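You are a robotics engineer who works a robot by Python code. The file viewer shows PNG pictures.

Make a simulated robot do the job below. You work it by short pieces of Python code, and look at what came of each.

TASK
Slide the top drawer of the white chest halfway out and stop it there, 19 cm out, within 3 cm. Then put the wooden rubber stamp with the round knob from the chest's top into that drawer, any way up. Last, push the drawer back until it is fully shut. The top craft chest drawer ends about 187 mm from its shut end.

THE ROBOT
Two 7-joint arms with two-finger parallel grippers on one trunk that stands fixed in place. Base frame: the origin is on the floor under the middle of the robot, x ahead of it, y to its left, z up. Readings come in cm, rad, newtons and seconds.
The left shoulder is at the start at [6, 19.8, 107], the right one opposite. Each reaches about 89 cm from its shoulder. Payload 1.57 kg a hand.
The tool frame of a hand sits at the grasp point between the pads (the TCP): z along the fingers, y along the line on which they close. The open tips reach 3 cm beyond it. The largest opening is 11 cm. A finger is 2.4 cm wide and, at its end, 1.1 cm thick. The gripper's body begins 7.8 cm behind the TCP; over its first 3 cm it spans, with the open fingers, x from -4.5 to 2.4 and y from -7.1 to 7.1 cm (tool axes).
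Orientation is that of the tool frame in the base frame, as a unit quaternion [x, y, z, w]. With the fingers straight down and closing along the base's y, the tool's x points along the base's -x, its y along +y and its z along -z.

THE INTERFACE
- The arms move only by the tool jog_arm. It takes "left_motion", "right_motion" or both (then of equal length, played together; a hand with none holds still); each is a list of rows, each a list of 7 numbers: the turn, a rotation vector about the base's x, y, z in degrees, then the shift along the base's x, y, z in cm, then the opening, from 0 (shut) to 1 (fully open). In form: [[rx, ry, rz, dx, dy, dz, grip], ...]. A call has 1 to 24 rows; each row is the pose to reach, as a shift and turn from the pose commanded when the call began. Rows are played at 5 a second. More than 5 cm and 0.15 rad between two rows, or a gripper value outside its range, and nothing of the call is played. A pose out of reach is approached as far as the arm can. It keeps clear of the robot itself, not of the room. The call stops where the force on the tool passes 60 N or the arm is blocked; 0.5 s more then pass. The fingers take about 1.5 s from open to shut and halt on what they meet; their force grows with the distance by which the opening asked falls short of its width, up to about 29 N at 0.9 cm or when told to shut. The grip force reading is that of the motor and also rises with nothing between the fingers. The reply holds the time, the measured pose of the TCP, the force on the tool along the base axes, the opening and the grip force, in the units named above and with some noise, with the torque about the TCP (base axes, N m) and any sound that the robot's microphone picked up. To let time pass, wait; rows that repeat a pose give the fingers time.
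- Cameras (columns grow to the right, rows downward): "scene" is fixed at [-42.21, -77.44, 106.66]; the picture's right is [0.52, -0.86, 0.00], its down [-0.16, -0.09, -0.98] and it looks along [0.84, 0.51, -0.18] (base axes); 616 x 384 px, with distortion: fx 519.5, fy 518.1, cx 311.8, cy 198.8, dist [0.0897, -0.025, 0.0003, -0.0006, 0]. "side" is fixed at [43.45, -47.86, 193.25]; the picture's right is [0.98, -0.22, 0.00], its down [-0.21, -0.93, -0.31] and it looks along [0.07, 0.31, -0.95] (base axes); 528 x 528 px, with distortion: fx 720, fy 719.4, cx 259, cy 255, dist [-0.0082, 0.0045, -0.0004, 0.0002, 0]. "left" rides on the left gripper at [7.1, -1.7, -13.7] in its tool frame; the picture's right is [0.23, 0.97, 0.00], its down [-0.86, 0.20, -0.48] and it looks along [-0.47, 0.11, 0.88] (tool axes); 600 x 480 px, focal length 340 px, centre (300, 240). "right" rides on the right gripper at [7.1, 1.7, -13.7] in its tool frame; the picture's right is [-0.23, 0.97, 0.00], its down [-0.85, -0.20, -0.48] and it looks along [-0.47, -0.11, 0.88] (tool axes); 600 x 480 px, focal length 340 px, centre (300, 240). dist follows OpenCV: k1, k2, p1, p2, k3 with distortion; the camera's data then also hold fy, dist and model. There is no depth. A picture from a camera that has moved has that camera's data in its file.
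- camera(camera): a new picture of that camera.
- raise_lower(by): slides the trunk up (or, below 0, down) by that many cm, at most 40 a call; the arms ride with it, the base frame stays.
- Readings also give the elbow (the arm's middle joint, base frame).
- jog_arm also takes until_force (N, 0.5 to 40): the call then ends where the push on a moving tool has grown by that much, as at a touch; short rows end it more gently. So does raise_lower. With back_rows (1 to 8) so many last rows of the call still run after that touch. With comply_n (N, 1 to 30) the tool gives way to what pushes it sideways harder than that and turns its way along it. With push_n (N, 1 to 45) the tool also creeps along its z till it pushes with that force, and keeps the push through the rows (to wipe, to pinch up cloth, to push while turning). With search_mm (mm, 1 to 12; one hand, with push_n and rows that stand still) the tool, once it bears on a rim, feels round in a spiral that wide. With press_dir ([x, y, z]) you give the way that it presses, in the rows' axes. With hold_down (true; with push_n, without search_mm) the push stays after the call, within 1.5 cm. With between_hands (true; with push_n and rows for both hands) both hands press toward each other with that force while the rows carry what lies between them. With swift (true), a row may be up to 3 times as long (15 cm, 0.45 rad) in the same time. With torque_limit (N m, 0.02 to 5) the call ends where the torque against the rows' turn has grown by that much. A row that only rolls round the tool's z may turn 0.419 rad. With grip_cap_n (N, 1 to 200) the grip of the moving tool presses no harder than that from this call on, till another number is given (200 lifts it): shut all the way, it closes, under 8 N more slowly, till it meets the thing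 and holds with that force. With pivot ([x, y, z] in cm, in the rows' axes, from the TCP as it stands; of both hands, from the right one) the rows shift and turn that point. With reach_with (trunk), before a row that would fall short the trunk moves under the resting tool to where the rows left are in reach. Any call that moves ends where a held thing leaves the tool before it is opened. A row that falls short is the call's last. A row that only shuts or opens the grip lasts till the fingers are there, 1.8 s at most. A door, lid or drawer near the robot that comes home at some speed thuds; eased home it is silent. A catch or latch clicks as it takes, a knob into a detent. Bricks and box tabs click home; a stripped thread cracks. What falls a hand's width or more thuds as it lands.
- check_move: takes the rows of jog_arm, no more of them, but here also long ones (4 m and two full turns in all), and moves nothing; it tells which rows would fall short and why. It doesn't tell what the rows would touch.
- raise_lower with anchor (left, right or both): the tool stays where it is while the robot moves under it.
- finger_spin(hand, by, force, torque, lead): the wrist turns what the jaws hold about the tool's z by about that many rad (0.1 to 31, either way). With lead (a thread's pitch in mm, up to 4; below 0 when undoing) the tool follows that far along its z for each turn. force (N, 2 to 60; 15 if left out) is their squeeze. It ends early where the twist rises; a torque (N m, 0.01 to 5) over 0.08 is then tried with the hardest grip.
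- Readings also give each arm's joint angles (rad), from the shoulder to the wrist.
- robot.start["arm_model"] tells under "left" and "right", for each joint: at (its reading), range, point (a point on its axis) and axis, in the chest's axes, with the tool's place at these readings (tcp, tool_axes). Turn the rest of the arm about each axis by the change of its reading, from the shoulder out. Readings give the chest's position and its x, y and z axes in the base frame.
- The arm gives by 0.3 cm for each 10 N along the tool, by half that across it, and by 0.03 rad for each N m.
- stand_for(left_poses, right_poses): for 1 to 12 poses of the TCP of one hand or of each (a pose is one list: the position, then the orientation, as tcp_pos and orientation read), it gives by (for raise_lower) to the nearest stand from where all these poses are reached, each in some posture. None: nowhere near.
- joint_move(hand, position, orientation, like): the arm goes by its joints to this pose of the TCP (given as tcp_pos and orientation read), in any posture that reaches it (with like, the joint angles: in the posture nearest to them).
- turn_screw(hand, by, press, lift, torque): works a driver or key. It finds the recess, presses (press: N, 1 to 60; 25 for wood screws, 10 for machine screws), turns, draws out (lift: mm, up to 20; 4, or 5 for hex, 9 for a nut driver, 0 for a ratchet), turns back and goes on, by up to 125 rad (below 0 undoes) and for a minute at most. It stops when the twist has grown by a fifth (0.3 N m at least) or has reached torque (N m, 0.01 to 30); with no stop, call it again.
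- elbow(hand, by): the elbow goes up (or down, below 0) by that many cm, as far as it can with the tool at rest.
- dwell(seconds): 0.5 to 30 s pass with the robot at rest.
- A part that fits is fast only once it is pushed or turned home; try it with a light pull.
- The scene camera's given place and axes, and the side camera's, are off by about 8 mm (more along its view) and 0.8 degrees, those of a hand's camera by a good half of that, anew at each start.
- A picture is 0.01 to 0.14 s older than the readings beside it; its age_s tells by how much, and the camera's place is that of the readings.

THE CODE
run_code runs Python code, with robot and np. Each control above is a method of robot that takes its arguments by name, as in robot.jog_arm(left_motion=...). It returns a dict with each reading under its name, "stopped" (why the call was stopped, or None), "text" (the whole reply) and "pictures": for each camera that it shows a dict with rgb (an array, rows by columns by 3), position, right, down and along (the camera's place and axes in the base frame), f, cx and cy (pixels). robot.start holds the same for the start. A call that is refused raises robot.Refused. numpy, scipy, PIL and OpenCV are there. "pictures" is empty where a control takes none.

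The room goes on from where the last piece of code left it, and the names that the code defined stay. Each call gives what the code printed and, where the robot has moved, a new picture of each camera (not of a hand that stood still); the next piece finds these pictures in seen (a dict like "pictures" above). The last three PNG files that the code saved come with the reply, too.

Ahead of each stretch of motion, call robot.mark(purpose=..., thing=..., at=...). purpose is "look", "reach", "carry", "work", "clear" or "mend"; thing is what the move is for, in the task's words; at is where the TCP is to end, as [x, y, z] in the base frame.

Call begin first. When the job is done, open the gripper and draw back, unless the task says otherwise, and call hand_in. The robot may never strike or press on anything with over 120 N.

Request:
begin()

```text
The code runs in /workdir/runs/start0.
time_s: 0.0
left_tcp_pos: [46.32, 0.92, 107.6]
left_orientation: [0.0, 1.0, -0.001, 0.001]
left_force: [1.4, 0.3, 0.2]
left_wrist_torque: [-0.01, 0.03, 0.02]
left_grip_width: 10.97
left_grasp_force: 0.0
left_joint angles: [-0.925, 0.447, -0.452, 1.557, -0.119, 1.349, 0.532]
left_elbow: [17.36, 17.65, 135.95]
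right_tcp_pos: [37.73, -26.69, 109.58]
right_orientation: [-0.001, 1.0, 0.0, -0.002]
right_force: [0.0, 0.1, 0.0]
right_wrist_torque: [-0.02, 0.03, -0.02]
right_grip_width: 10.98
right_grasp_force: 0.0
right_joint angles: [0.593, -0.216, 0.588, 1.95, -0.236, 1.374, 0.03]
right_elbow: [4.21, -26.98, 137.08]
trunk travel left (down, up): [-51.8, 7.2]
chest position: [0.09, -0.13, 106.98]
chest axes: [[1.0, 0.0002, -0.0011], [-0.0002, 1.0, 0.0006], [0.0011, -0.0006, 1.0]]
at 0 s; pictures: scene, right, left, side
```

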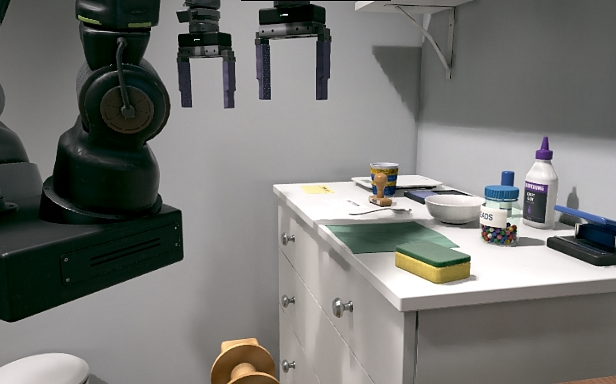

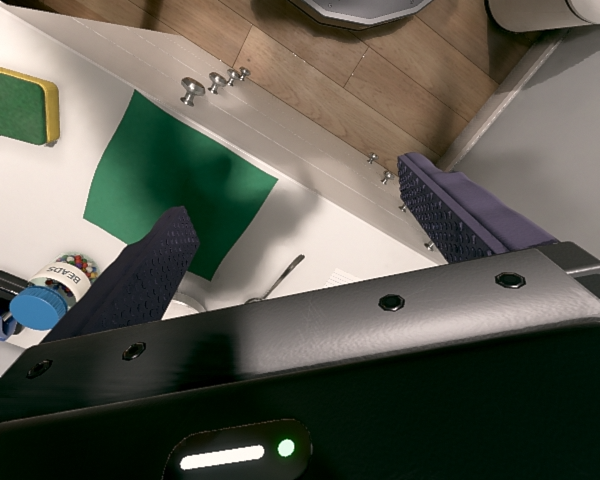

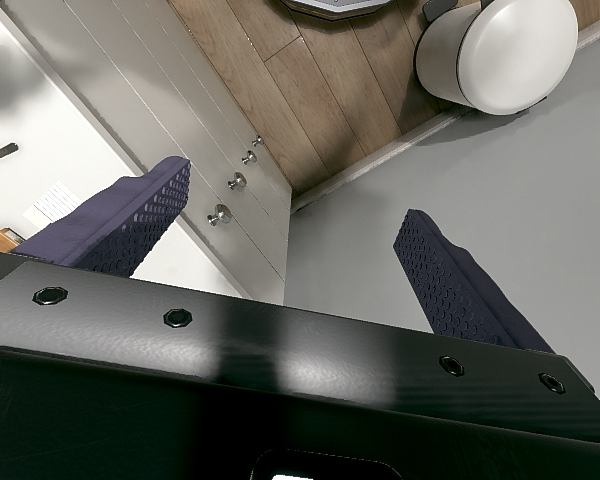

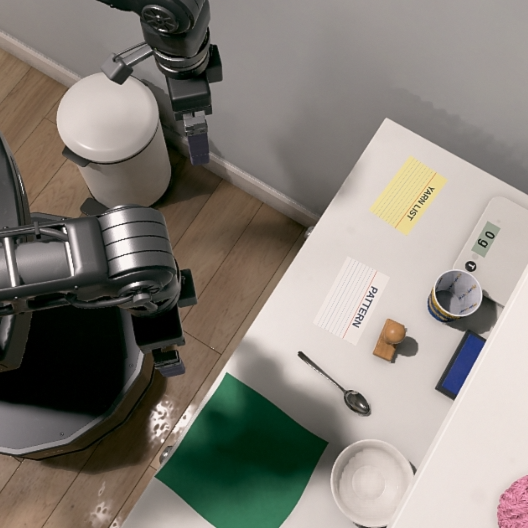

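```python
import cv2, json
from PIL import Image
S=robot.start
print(S.keys())
for k,p in S['pictures'].items():
    print(k,{a:(b if a!='rgb' else b.shape) for a,b in p.items()})
print(S['arm_model'])
def save(p,name,box=None,s=3):
    im=p['rgb'] if isinstance(p,dict) else p
    if box is not None:
        im=im[box[1]:box[3],box[0]:box[2]]
    im=cv2.resize(np.ascontiguousarray(im),None,fx=s,fy=s,interpolation=cv2.INTER_CUBIC)
    Image.fromarray(im).save(name)
P0=S['pictures']
save(P0['scene'],'a.png',(250,120,616,384),4)
save(P0['side'],'b.png',None,2)
save(P0['right'],'c.png',(0,0,600,350),2.5)
```

```text
dict_keys(['stopped', 'text', 'time_s', 'left_tcp_pos', 'left_orientation', 'left_force', 'left_wrist_torque', 'left_grip_width', 'left_grasp_force', 'left_joint angles', 'left_elbow', 'right_tcp_pos', 'right_orientation', 'right_force', 'right_wrist_torque', 'right_grip_width', 'right_grasp_force', 'right_joint angles', 'right_elbow', 'trunk travel left (down, up)', 'chest position', 'chest axes', 'pictures', 'arm_model'])
scene {'position': array([-42.21, -77.44, 106.66]), 'right': array([ 0.5184, -0.8551,  0.    ]), 'down': array([-0.1552, -0.0941, -0.9834]), 'along': array([ 0.8409,  0.5098, -0.1815]), 'f': 519.5, 'cx': 311.8, 'cy': 198.8, 'fy': 518.1, 'dist': array([ 0.0897, -0.025 ,  0.0003, -0.0006,  0.    ]), 'model': 'radial', 'age_s': 0.094, 'rgb': (384, 616, 3)}
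right {'position': array([ 30.61, -25.  , 123.34]), 'right': array([ 0.2247,  0.9744, -0.001 ]), 'down': array([ 0.8564, -0.197 ,  0.4772]), 'along': array([ 0.4647, -0.108 , -0.8789]), 'f': 339.6, 'cx': 300.0, 'cy': 240.0, 'age_s': 0.034, 'rgb': (480, 600, 3)}
left {'position': array([ 38.97,  -0.75, 121.27]), 'right': array([-0.2284,  0.9736, -0.0016]), 'down': array([0.8556, 0.2015, 0.4769]), 'along': array([ 0.4646,  0.1076, -0.879 ]), 'f': 339.6, 'cx': 300.0, 'cy': 240.0, 'age_s': 0.036, 'rgb': (480, 600, 3)}
side {'position': array([ 43.45, -47.86, 193.25]), 'right': array([ 0.9753, -0.2207,  0.    ]), 'down': array([-0.2096, -0.9263, -0.313 ]), 'along': array([ 0.0691,  0.3053, -0.9498]), 'f': 720.0, 'cx': 259.0, 'cy': 255.0, 'fy': 719.4, 'dist': array([-0.0082,  0.0045, -0.0004,  0.0002,  0.    ]), 'model': 'radial', 'age_s': 0.075, 'rgb': (528, 528, 3)}
{'left': {'at': [-0.9245, 0.4475, -0.45169, 1.55631, -0.11938, 1.34862, 0.5325], 'range': [[-2.25147, 2.25147], [-1.46608, 2.05949], [-2.56563, 2.56563], [0.03491, 2.56563], [-2.86234, 2.86234], [-1.41372, 1.41372], [-3.00197, 3.00197]], 'point': [[5.9, 14.4, -15.03], [5.88, 19.91, 0.02], [8.28, 19.77, 8.94], [16.89, 17.67, 28.92], [26.8, 12.33, 30.08], [45.95, 1.05, 25.1], [45.97, 1.05, 18.1]], 'axis': [[-0.0011, 0.3435, 0.9392], [0.7986, 0.5655, -0.2059], [-0.2595, 0.0148, -0.9657], [0.4814, 0.8688, -0.1161], [-0.8409, 0.4952, 0.2185], [0.5075, 0.8617, 0.0002], [-0.0018, 0.0008, 1.0]], 'slides': [False, False, False, False, False, False, False], 'tcp': [46.0, 1.03, 0.8], 'tool_axes': [[-1.0, -0.0002, -0.0018], [-0.0002, 1.0, -0.0008], [0.0018, -0.0008, -1.0]]}, 'right': {'at': [0.59376, -0.2166, 0.58853, 1.94971, -0.23527, 1.37323, 0.03019], 'range': [[-2.25147, 2.25147], [-1.46608, 2.05949], [-2.56563, 2.56563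], [0.03491, 2.56563], [-2.86234, 2.86234], [-1.41372, 1.41372], [-3.00197, 3.00197]], 'point': [[5.9, -14.29, -15.02], [5.88, -19.78, 0.04], [4.22, -21.82, 8.9], [3.91, -26.8, 30.18], [15.13, -27.29, 31.53], [37.46, -26.6, 27.07], [37.46, -26.61, 20.07]], 'axis': [[0.0011, 0.3423, -0.9396], [0.5591, 0.7788, 0.2844], [-0.1793, -0.2213, 0.9586], [0.0156, 0.9736, 0.2277], [0.9802, 0.0301, -0.1956], [-0.0308, 0.9995, -0.0008], [0.0007, -0.0008, -1.0]], 'slides': [False, False, False, False, False, False, False], 'tcp': [37.47, -26.62, 2.77], 'tool_axes': [[-1.0, -0.0007, -0.0007], [-0.0007, 1.0, -0.0008], [0.0007, -0.0008, -1.0]]}}
at 0 s; pictures: a.png, b.png, c.png
```

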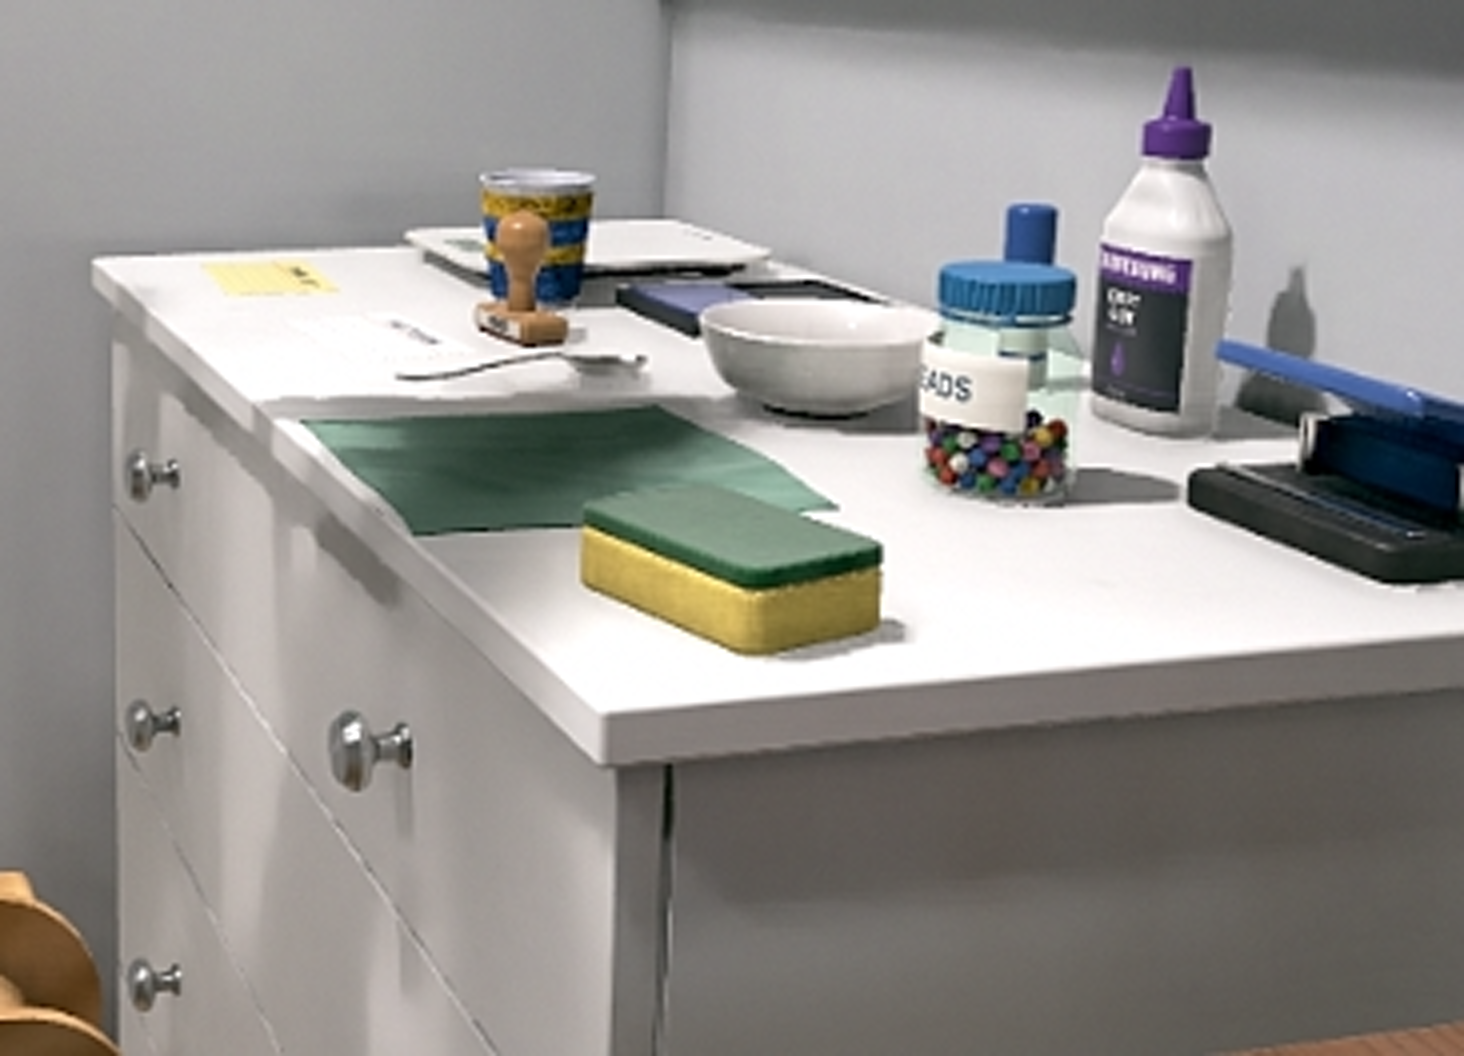

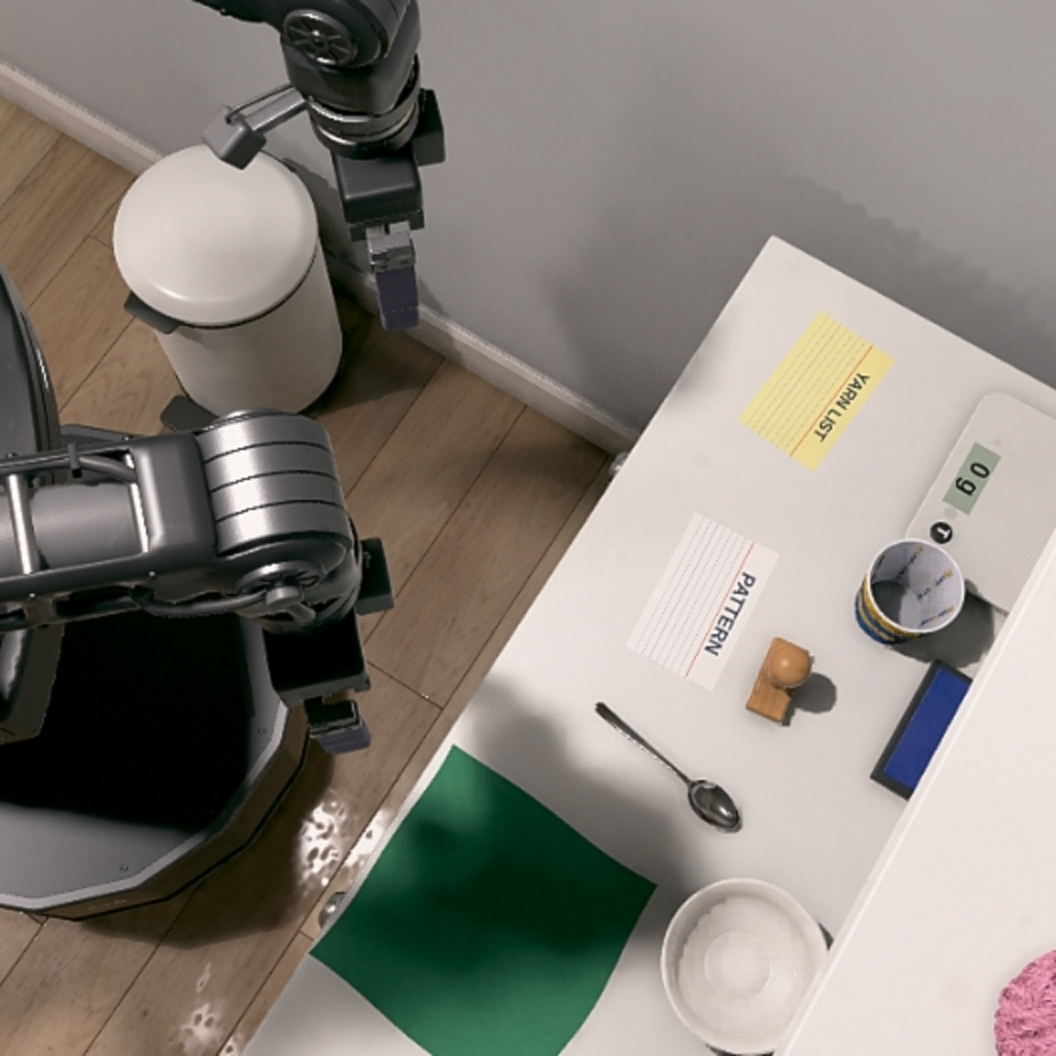

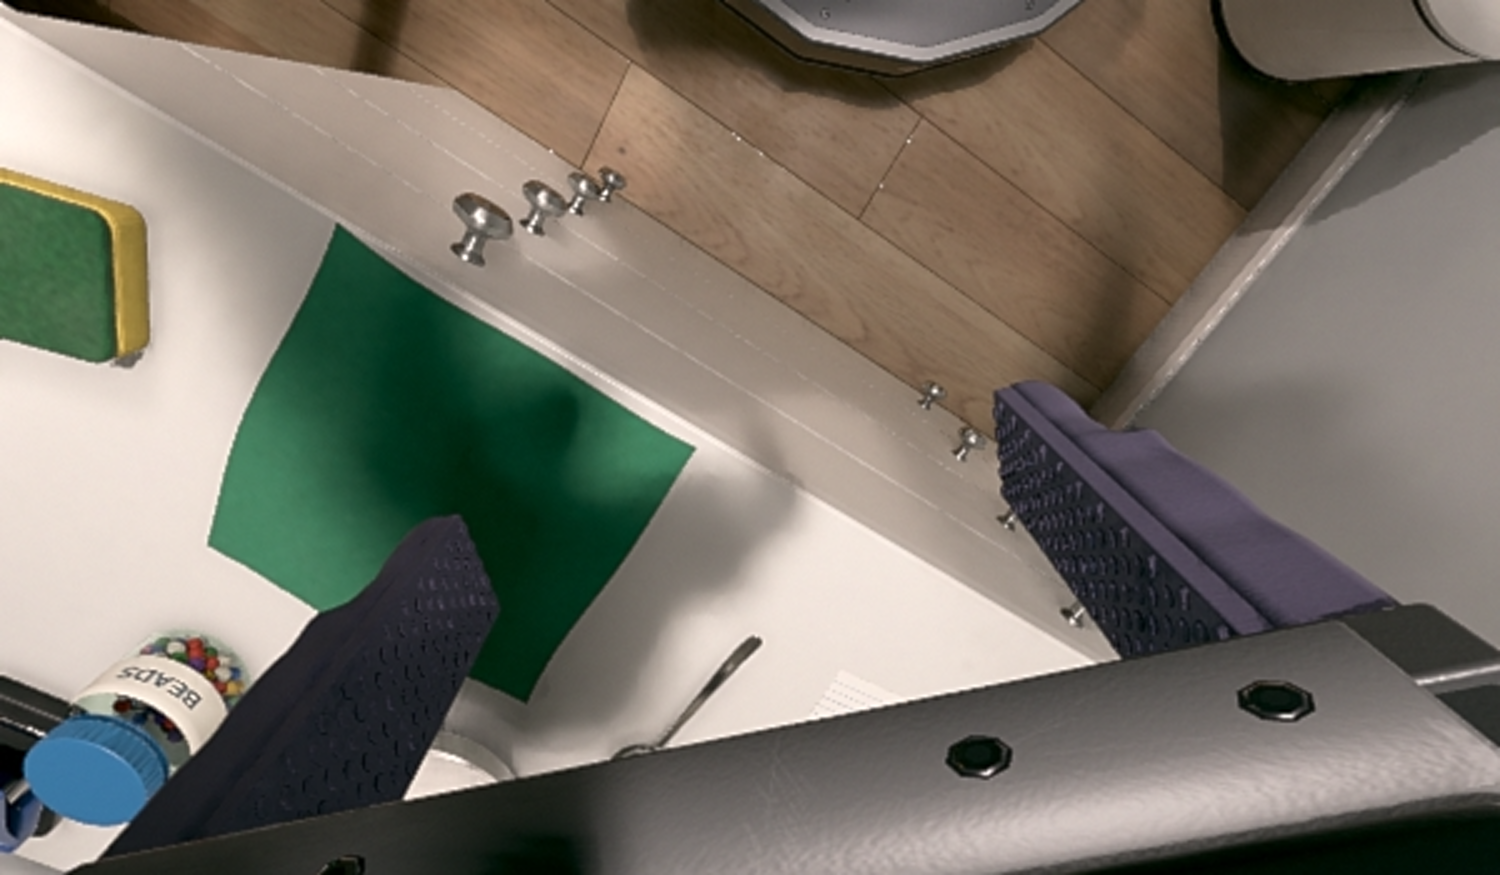

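```python
def ray(p,u,v):
    K=np.array([[p['f'],0,p['cx']],[0,p.get('fy',p['f']),p['cy']],[0,0,1.]])
    d=np.array(p.get('dist',np.zeros(5)),float)
    x,y=cv2.undistortPoints(np.array([[[u,v]]],float),K,d)[0,0]
    r=x*np.array(p['right'])+y*np.array(p['down'])+np.array(p['along'])
    return np.array(p['position'],float),r/np.linalg.norm(r)
def proj(p,X):
    K=np.array([[p['f'],0,p['cx']],[0,p.get('fy',p['f']),p['cy']],[0,0,1.]])
    d=np.array(p.get('dist',np.zeros(5)),float)
    R=np.array([p['right'],p['down'],p['along']])
    c=(np.atleast_2d(X)-p['position'])@R.T
    o=cv2.projectPoints(c.astype(float),np.zeros(3),np.zeros(3),K,d)[0][:,0]
    return o[0] if np.ndim(X)==1 else o
def tri(obs):
    A=np.zeros((3,3));b=np.zeros(3)
    for p,u,v in obs:
        o,r=ray(p,u,v);M=np.eye(3)-np.outer(r,r);A+=M;b+=M@o
    X=np.linalg.solve(A,b)
    return X.round(2),[(proj(p,X)-[u,v]).round(1).tolist() for p,u,v in obs]
def onz(p,u,v,z):
    o,r=ray(p,u,v);return o+r*(z-o[2])/r[2]
def tile(p,box,s=8,step=10):
    im=p['rgb'][box[1]:box[3],box[0]:box[2]]
    im=cv2.resize(np.ascontiguousarray(im),None,fx=s,fy=s,interpolation=cv2.INTER_CUBIC)
    for u in range((box[0]+step-1)//step*step,box[2],step):
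        x=int((u-box[0]+.5)*s);cv2.line(im,(x,0),(x,8),(255,0,0),1);cv2.putText(im,str(u),(x-12,20),0,.4,(255,0,0),1)
    for v in range((box[1]+step-1)//step*step,box[3],step):
        y=int((v-box[1]+.5)*s);cv2.line(im,(0,y),(8,y),(255,0,0),1);cv2.putText(im,str(v),(10,y+4),0,.4,(255,0,0),1)
    return im
def sheet(name,tiles,cols=2):
    h=max(t.shape[0] for t in tiles);w=max(t.shape[1] for t in tiles)
    rows=(len(tiles)+cols-1)//cols
    o=np.zeros((rows*h,cols*w,3),np.uint8)
    for i,t in enumerate(tiles):o[i//cols*h:i//cols*h+t.shape[0],i%cols*w:i%cols*w+t.shape[1]]=t
    Image.fromarray(o).save(name)
sheet('a.png',[tile(P0['scene'],(320,280,380,340)),tile(P0['scene'],(260,210,320,270)),tile(P0['scene'],(350,160,410,220)),
 tile(P0['right'],(170,60,230,120)),tile(P0['left'],(190,180,250,240)),tile(P0['side'],(360,310,420,370))],3)
save(P0['left'],'b.png',(0,0,600,350),2.5)
save(P0['scene'],'c.png',None,2.5)
```

```text
at 0 s; pictures: a.png, b.png, c.png
```

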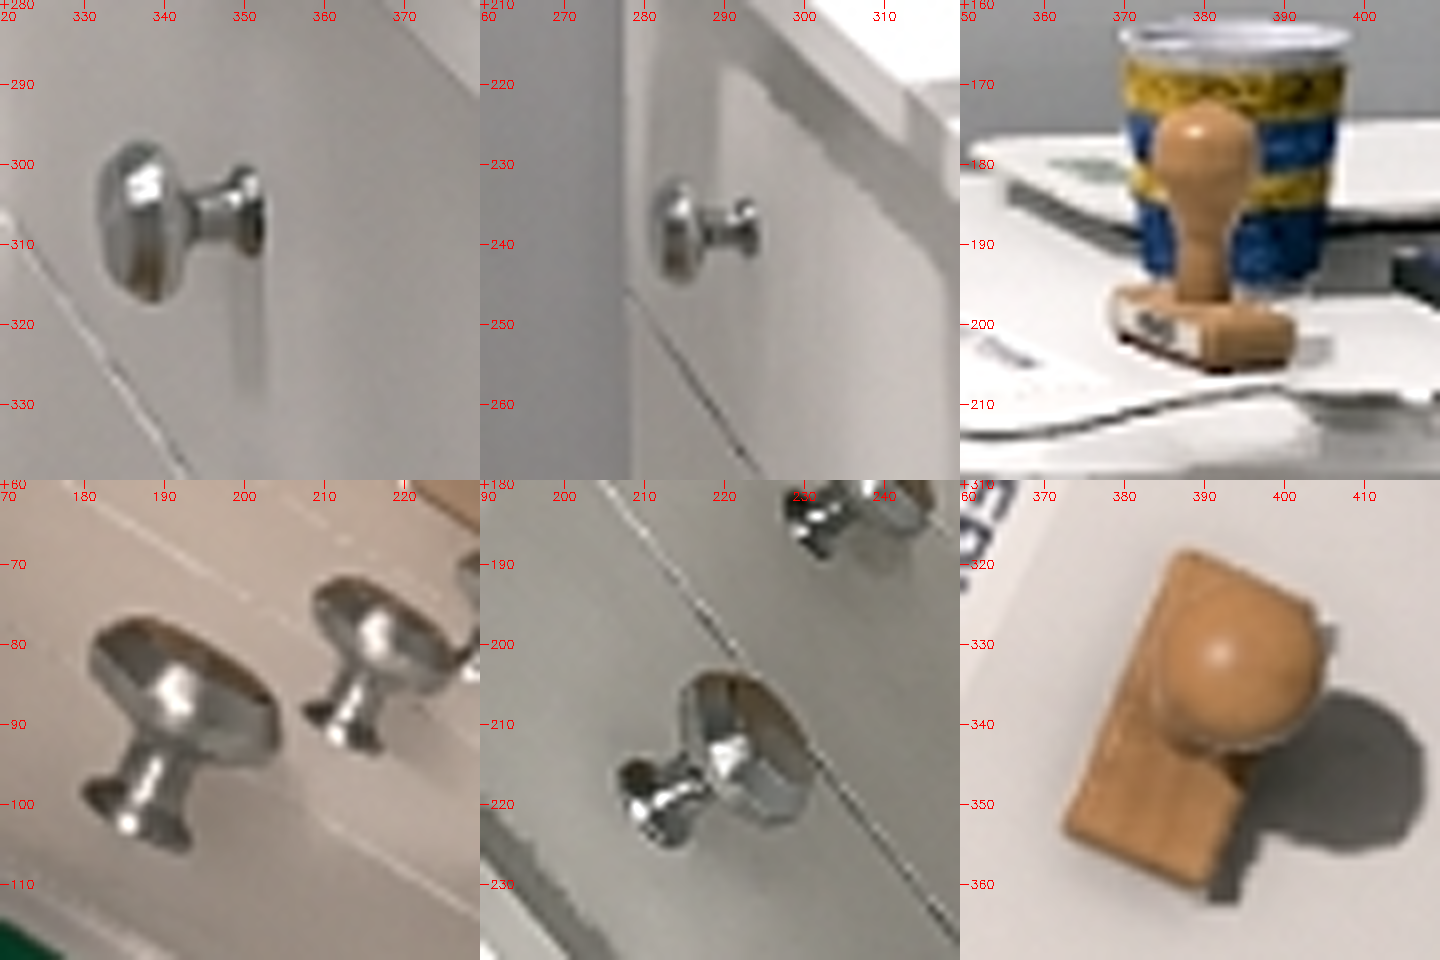

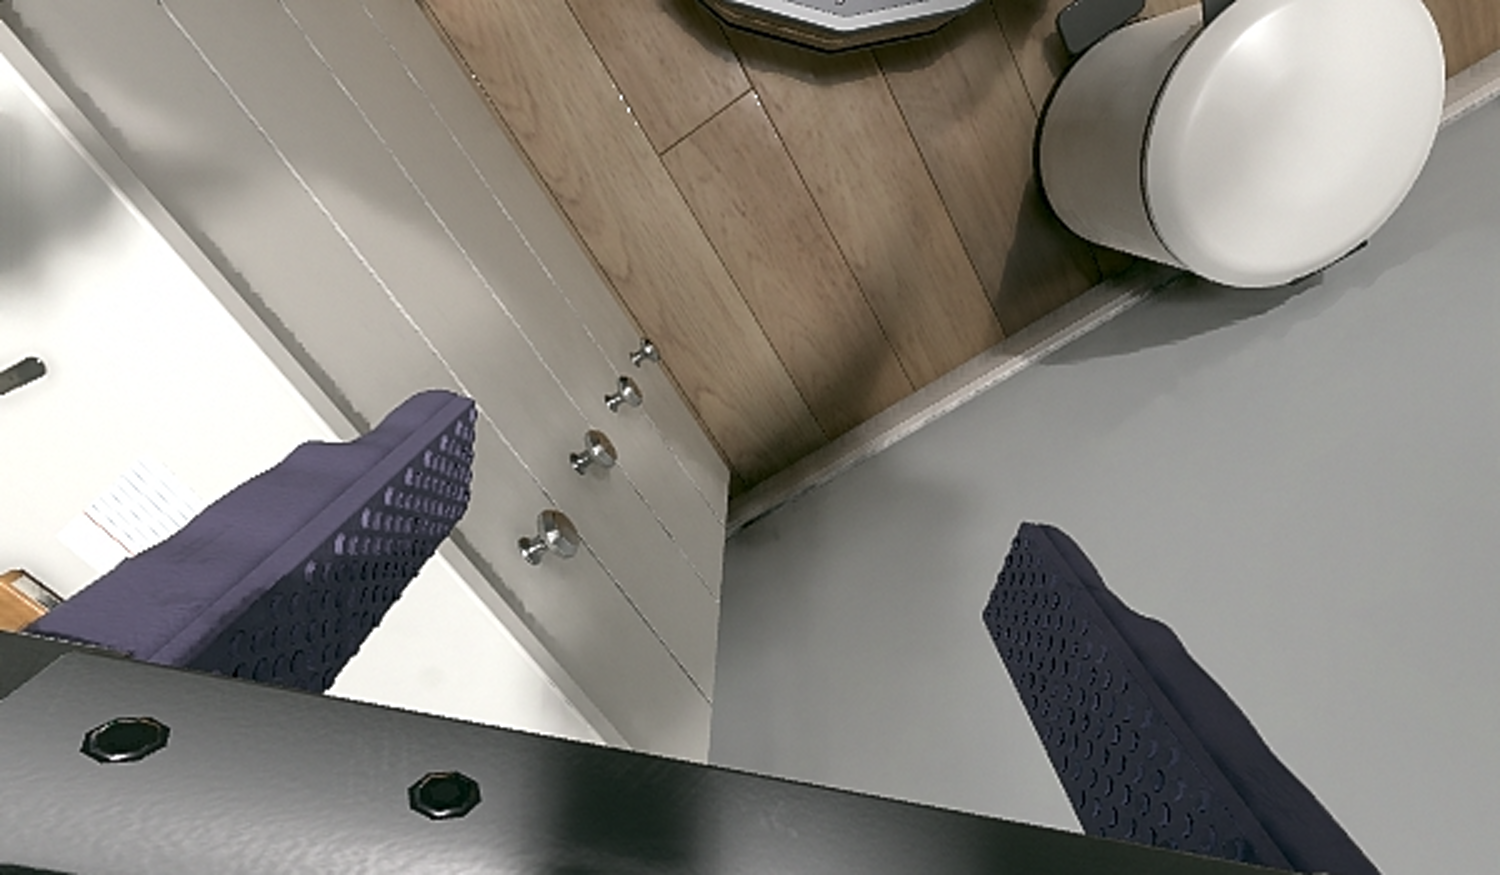

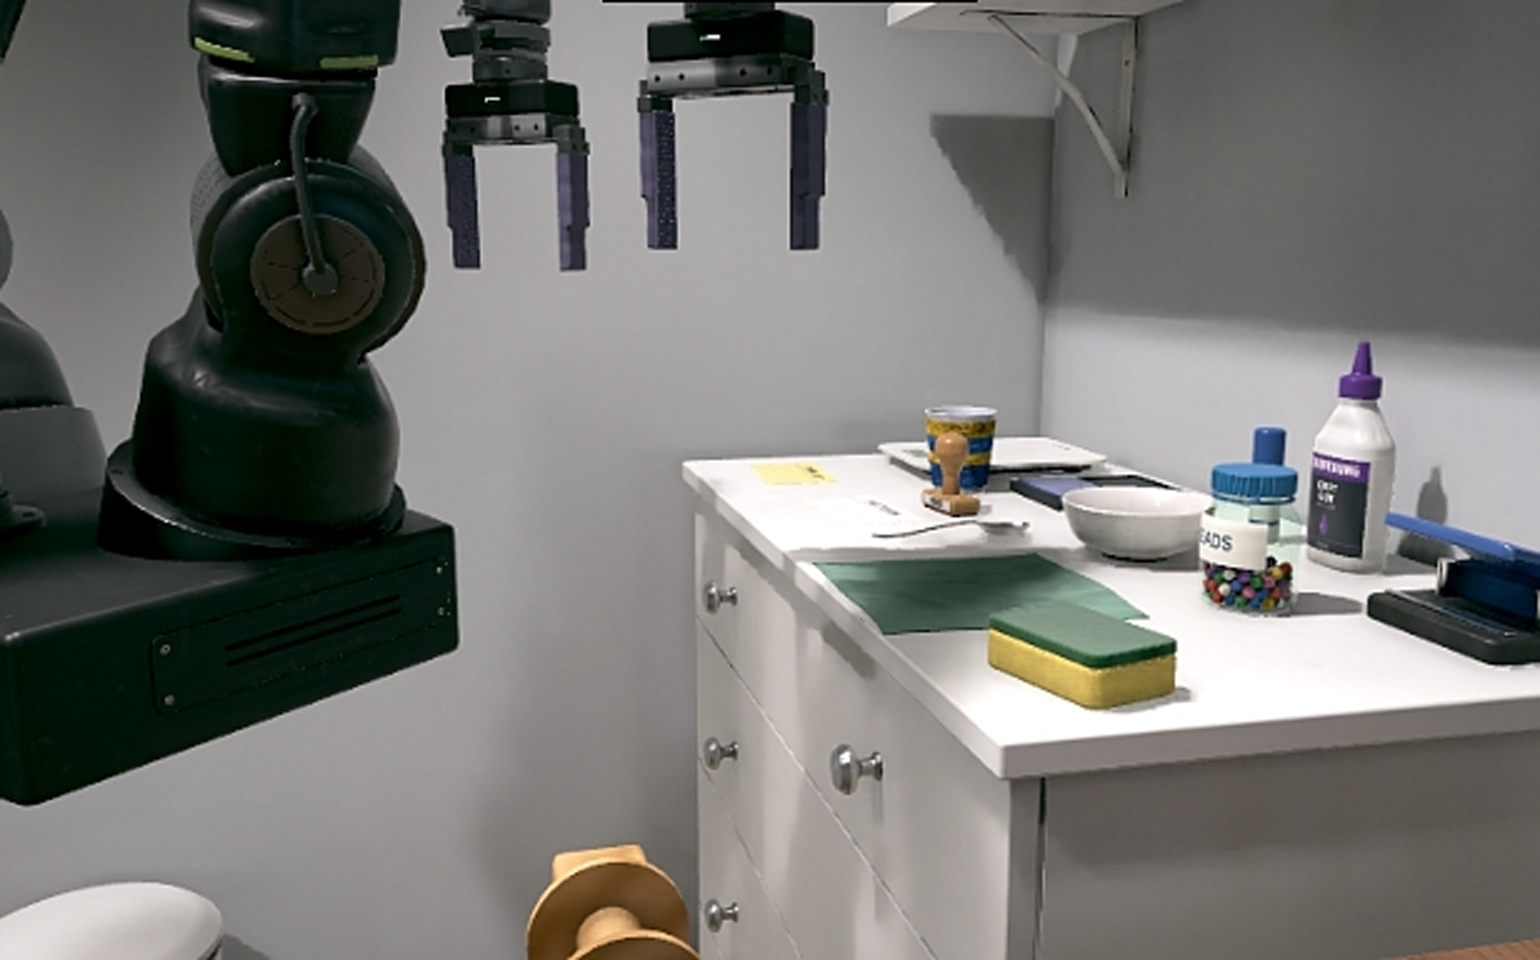

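```python
sc,sd,Lc,Rc=P0['scene'],P0['side'],P0['left'],P0['right']
print('knobR',tri([(sc,337.3,307.3),(Rc,192.7,86)]))
print('knobRbase',tri([(sc,351,305.8),(Rc,186.4,101.8)]))
print('knobL',tri([(sc,284.3,238.5),(Lc,222.7,213)]))
print('knobLbase',tri([(sc,293.3,238),(Lc,210.5,220.3),(Rc,428,247)]))
print('stampknob',tri([(sc,380.2,178.8),(sd,394.3,332.7)]))
print('corner far',tri([(sc,273,184.5),(sd,386,117.5)]))
print('felt1',tri([(sc,325,225),(sd,226.5,372),(Rc,278,179)]))
print('felt2',tri([(sc,353,253.5),(sd,154.5,476.5),(Rc,134.5,89)]))
print('felt3',tri([(sc,414,221),(sd,328.5,442.5),(Rc,210.5,281)]))
print('spoon',tri([(sc,349,213.5),(sd,298.5,352.5),(Rc,303.5,255),(Lc,18,146)]))
sheet('a.png',[tile(sc,(170,60,250,120),6),tile(sc,(250,55,340,115),6),tile(sd,(170,110,230,170),6),tile(sd,(140,330,200,390),6),tile(sd,(280,205,340,265),6),tile(sd,(135,425,195,485),6)],3)
sheet('b.png',[tile(sc,(260,170,360,260),7),tile(sc,(340,210,470,320),6),tile(sc,(340,0,480,90),5),tile(Rc,(355,140,455,260),5)],2)
```

```text
knobR (array([ 30.43, -39.23,  73.36]), [[4.5, -1.1], [3.6, -4.6]])
knobRbase (array([ 32.13, -40.84,  73.39]), [[4.1, -1.2], [3.3, -4.1]])
knobL (array([61.77, -7.05, 73.7 ]), [[2.2, -1.0], [3.4, -2.2]])
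knobLbase (array([63.3 , -9.3 , 73.52]), [[4.1, 0.0], [-0.0, -4.2], [6.6, -0.3]])
stampknob (array([ 67.47, -30.03,  89.45]), [[2.6, 0.2], [-2.6, -3.3]])
corner far (array([77.77,  7.44, 83.6 ]), [[2.4, 0.6], [-2.9, -2.9]])
felt1 (array([ 42.39, -29.91,  83.84]), [[3.6, -1.0], [-0.4, 0.4], [4.5, -4.0]])
felt2 (array([ 29.2 , -42.46,  83.5 ]), [[3.8, -1.6], [1.1, -0.1], [3.5, -6.2]])
felt3 (array([ 54.79, -43.15,  83.85]), [[3.7, -1.3], [-1.5, -1.3], [3.0, -2.4]])
spoon (array([ 53.97, -29.17,  83.71]), [[3.5, -0.0], [0.5, -1.4], [5.5, -0.9], [-3.4, -5.4]])
at 0 s; pictures: a.png, b.png
```

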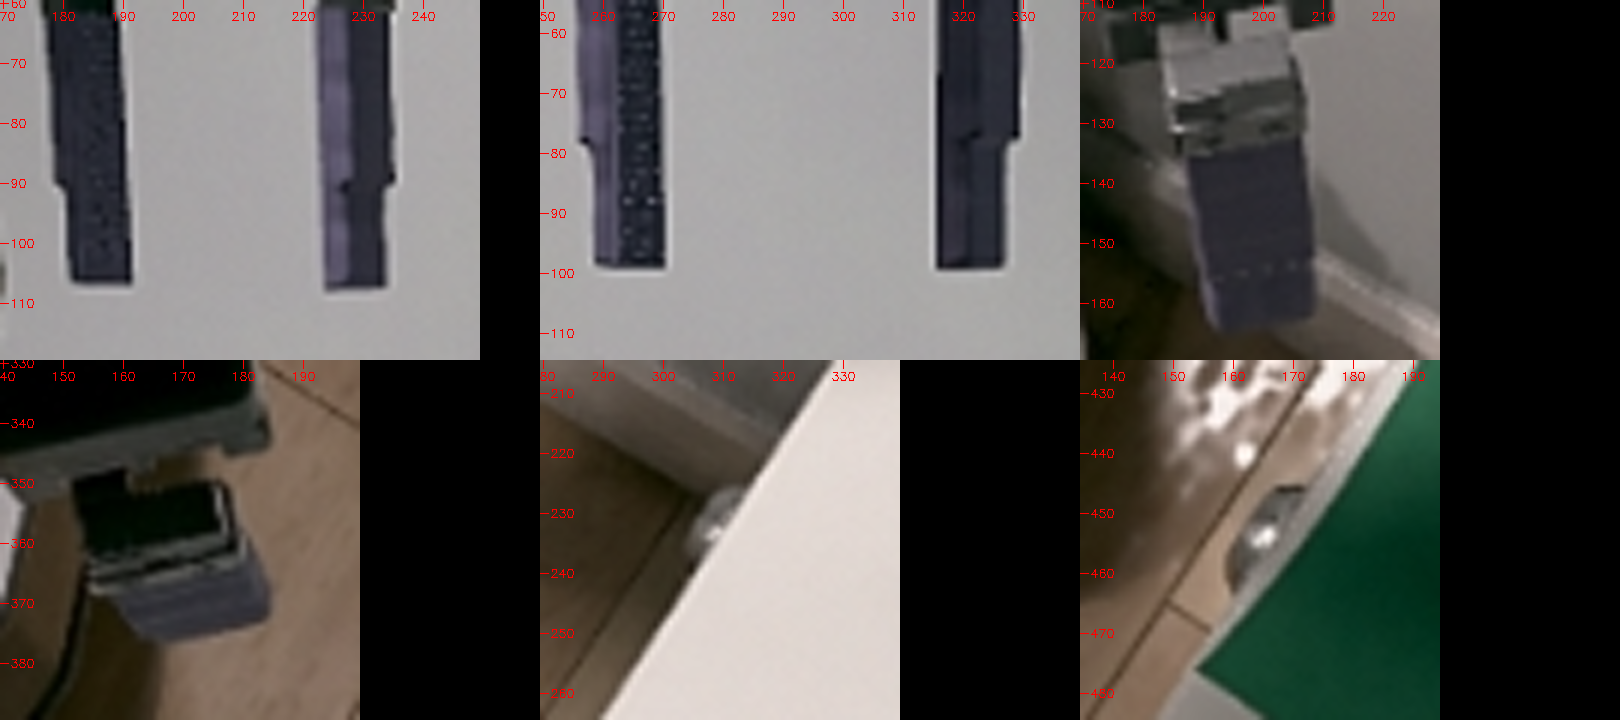

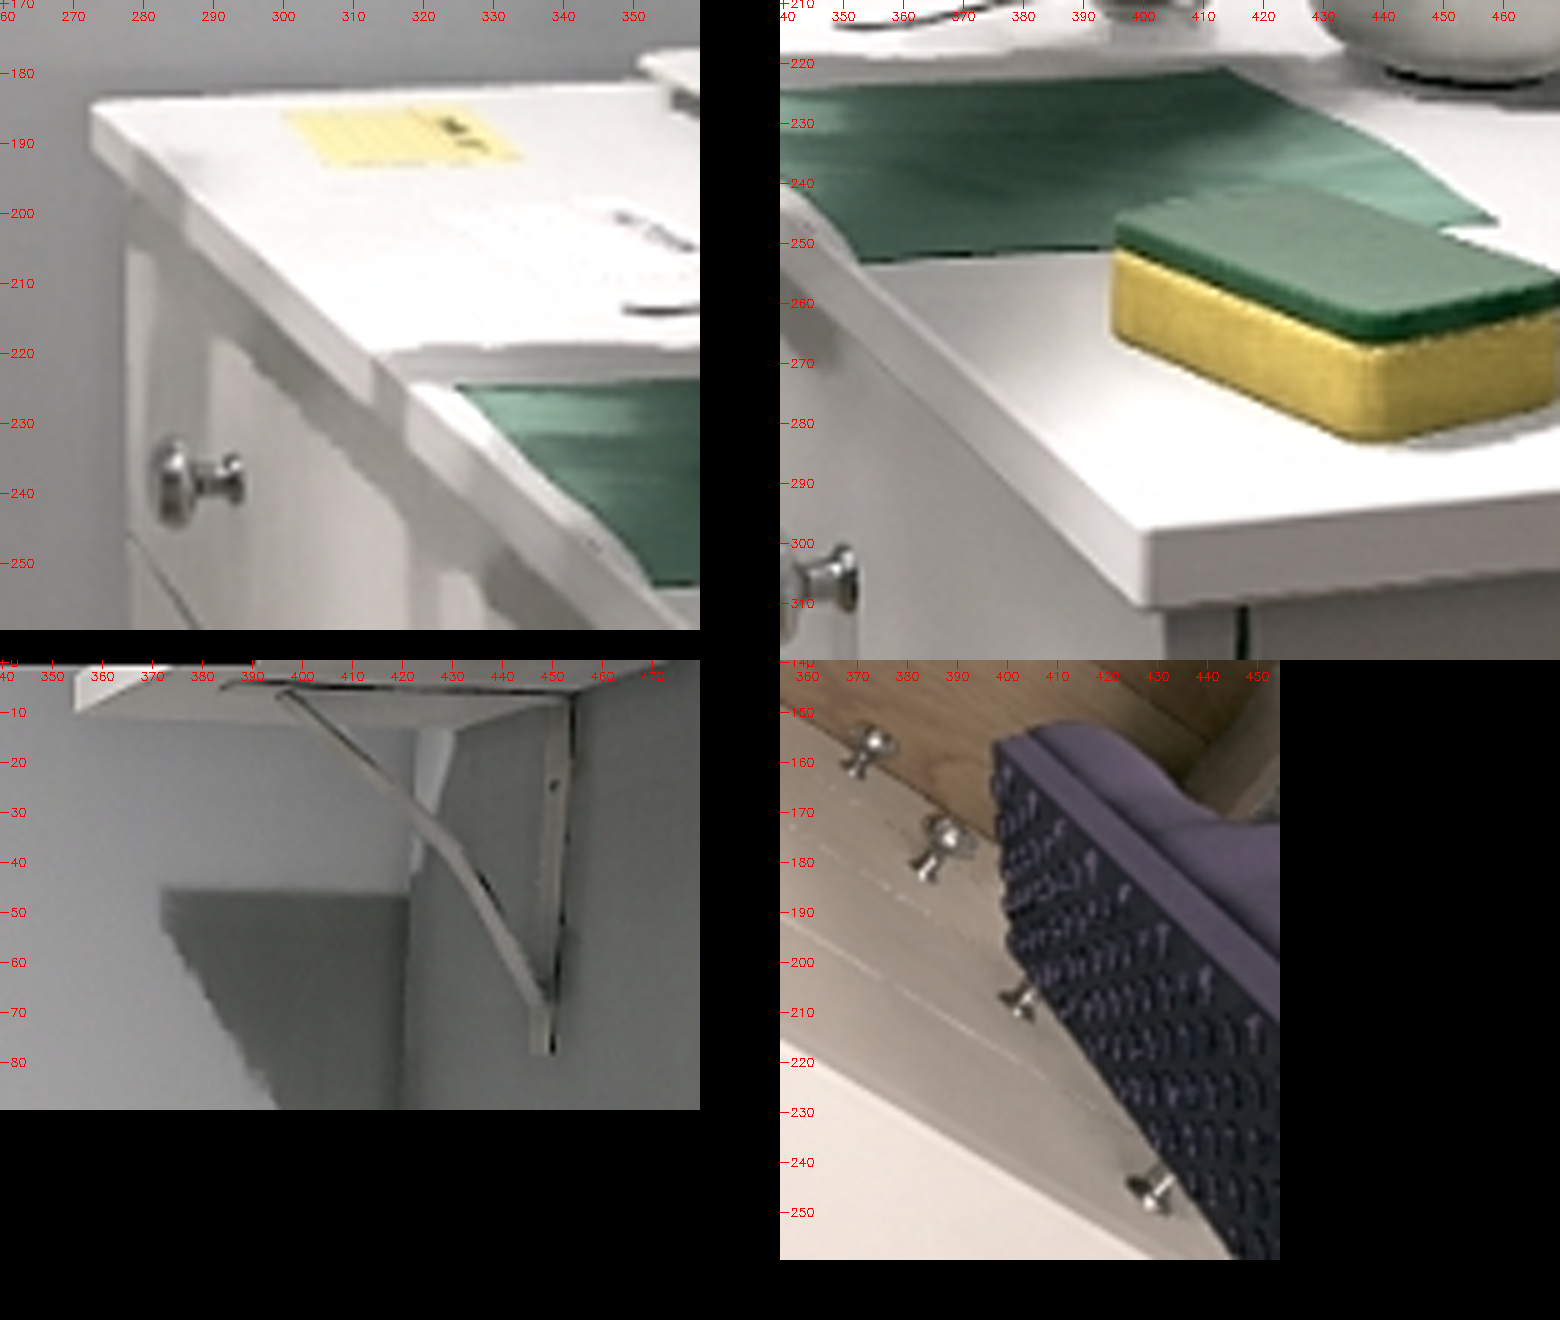

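```python
from scipy.spatial.transform import Rotation as Rot
def pose(r,h): return np.array(r[h+'_tcp_pos'],float),Rot.from_quat(r[h+'_orientation'])
for h in('left','right'):
    t,R=pose(S,h)
    for sy in(1,-1):
        print(h,sy,'scene',proj(sc,t+R.apply([0,sy*6.05,3])).round(1),'side outer',[proj(sd,t+R.apply([sx*1.2,sy*6.6,3])).round(1) for sx in(1,-1)],'own',[proj(P0[h],t+R.apply([sx*1.2,sy*5.5,3])).round(1) for sx in(1,-1)])
sheet('a.png',[tile(Rc,(155,195,215,255),7),tile(Rc,(380,145,440,205),7),tile(Lc,(150,150,210,215),7),tile(Lc,(380,200,440,260),7),tile(Lc,(220,125,280,195),7),tile(Rc,(205,55,265,115),7)],3)
sheet('b.png',[tile(sc,(265,280,315,384),6),tile(Lc,(0,130,80,250),6),tile(Rc,(265,165,365,295),5),tile(sd,(290,245,400,365),5),tile(sd,(360,105,460,245),5),tile(Rc,(70,80,150,230),5)],3)
```

```text
left 1 scene [195.1 111.8] side outer [array([183.7,  85.3]), array([200.5,  82. ])] own [array([403.9, 216.9]), array([388.3, 254.2])]
left -1 scene [237.4 112.5] side outer [array([202.2, 168.6]), array([219.6, 165. ])] own [array([198.4, 171.4]), array([194.4, 214. ])]
right 1 scene [273.1 103.3] side outer [array([156.2, 277.8]), array([175. , 273.7])] own [array([400.6, 166.4]), array([404.5, 209.3])]
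right -1 scene [330.4 103.4] side outer [array([175.9, 380.7]), array([195.6, 376.2])] own [array([194.7, 211.9]), array([210.3, 249.5])]
at 0 s; pictures: a.png, b.png
```

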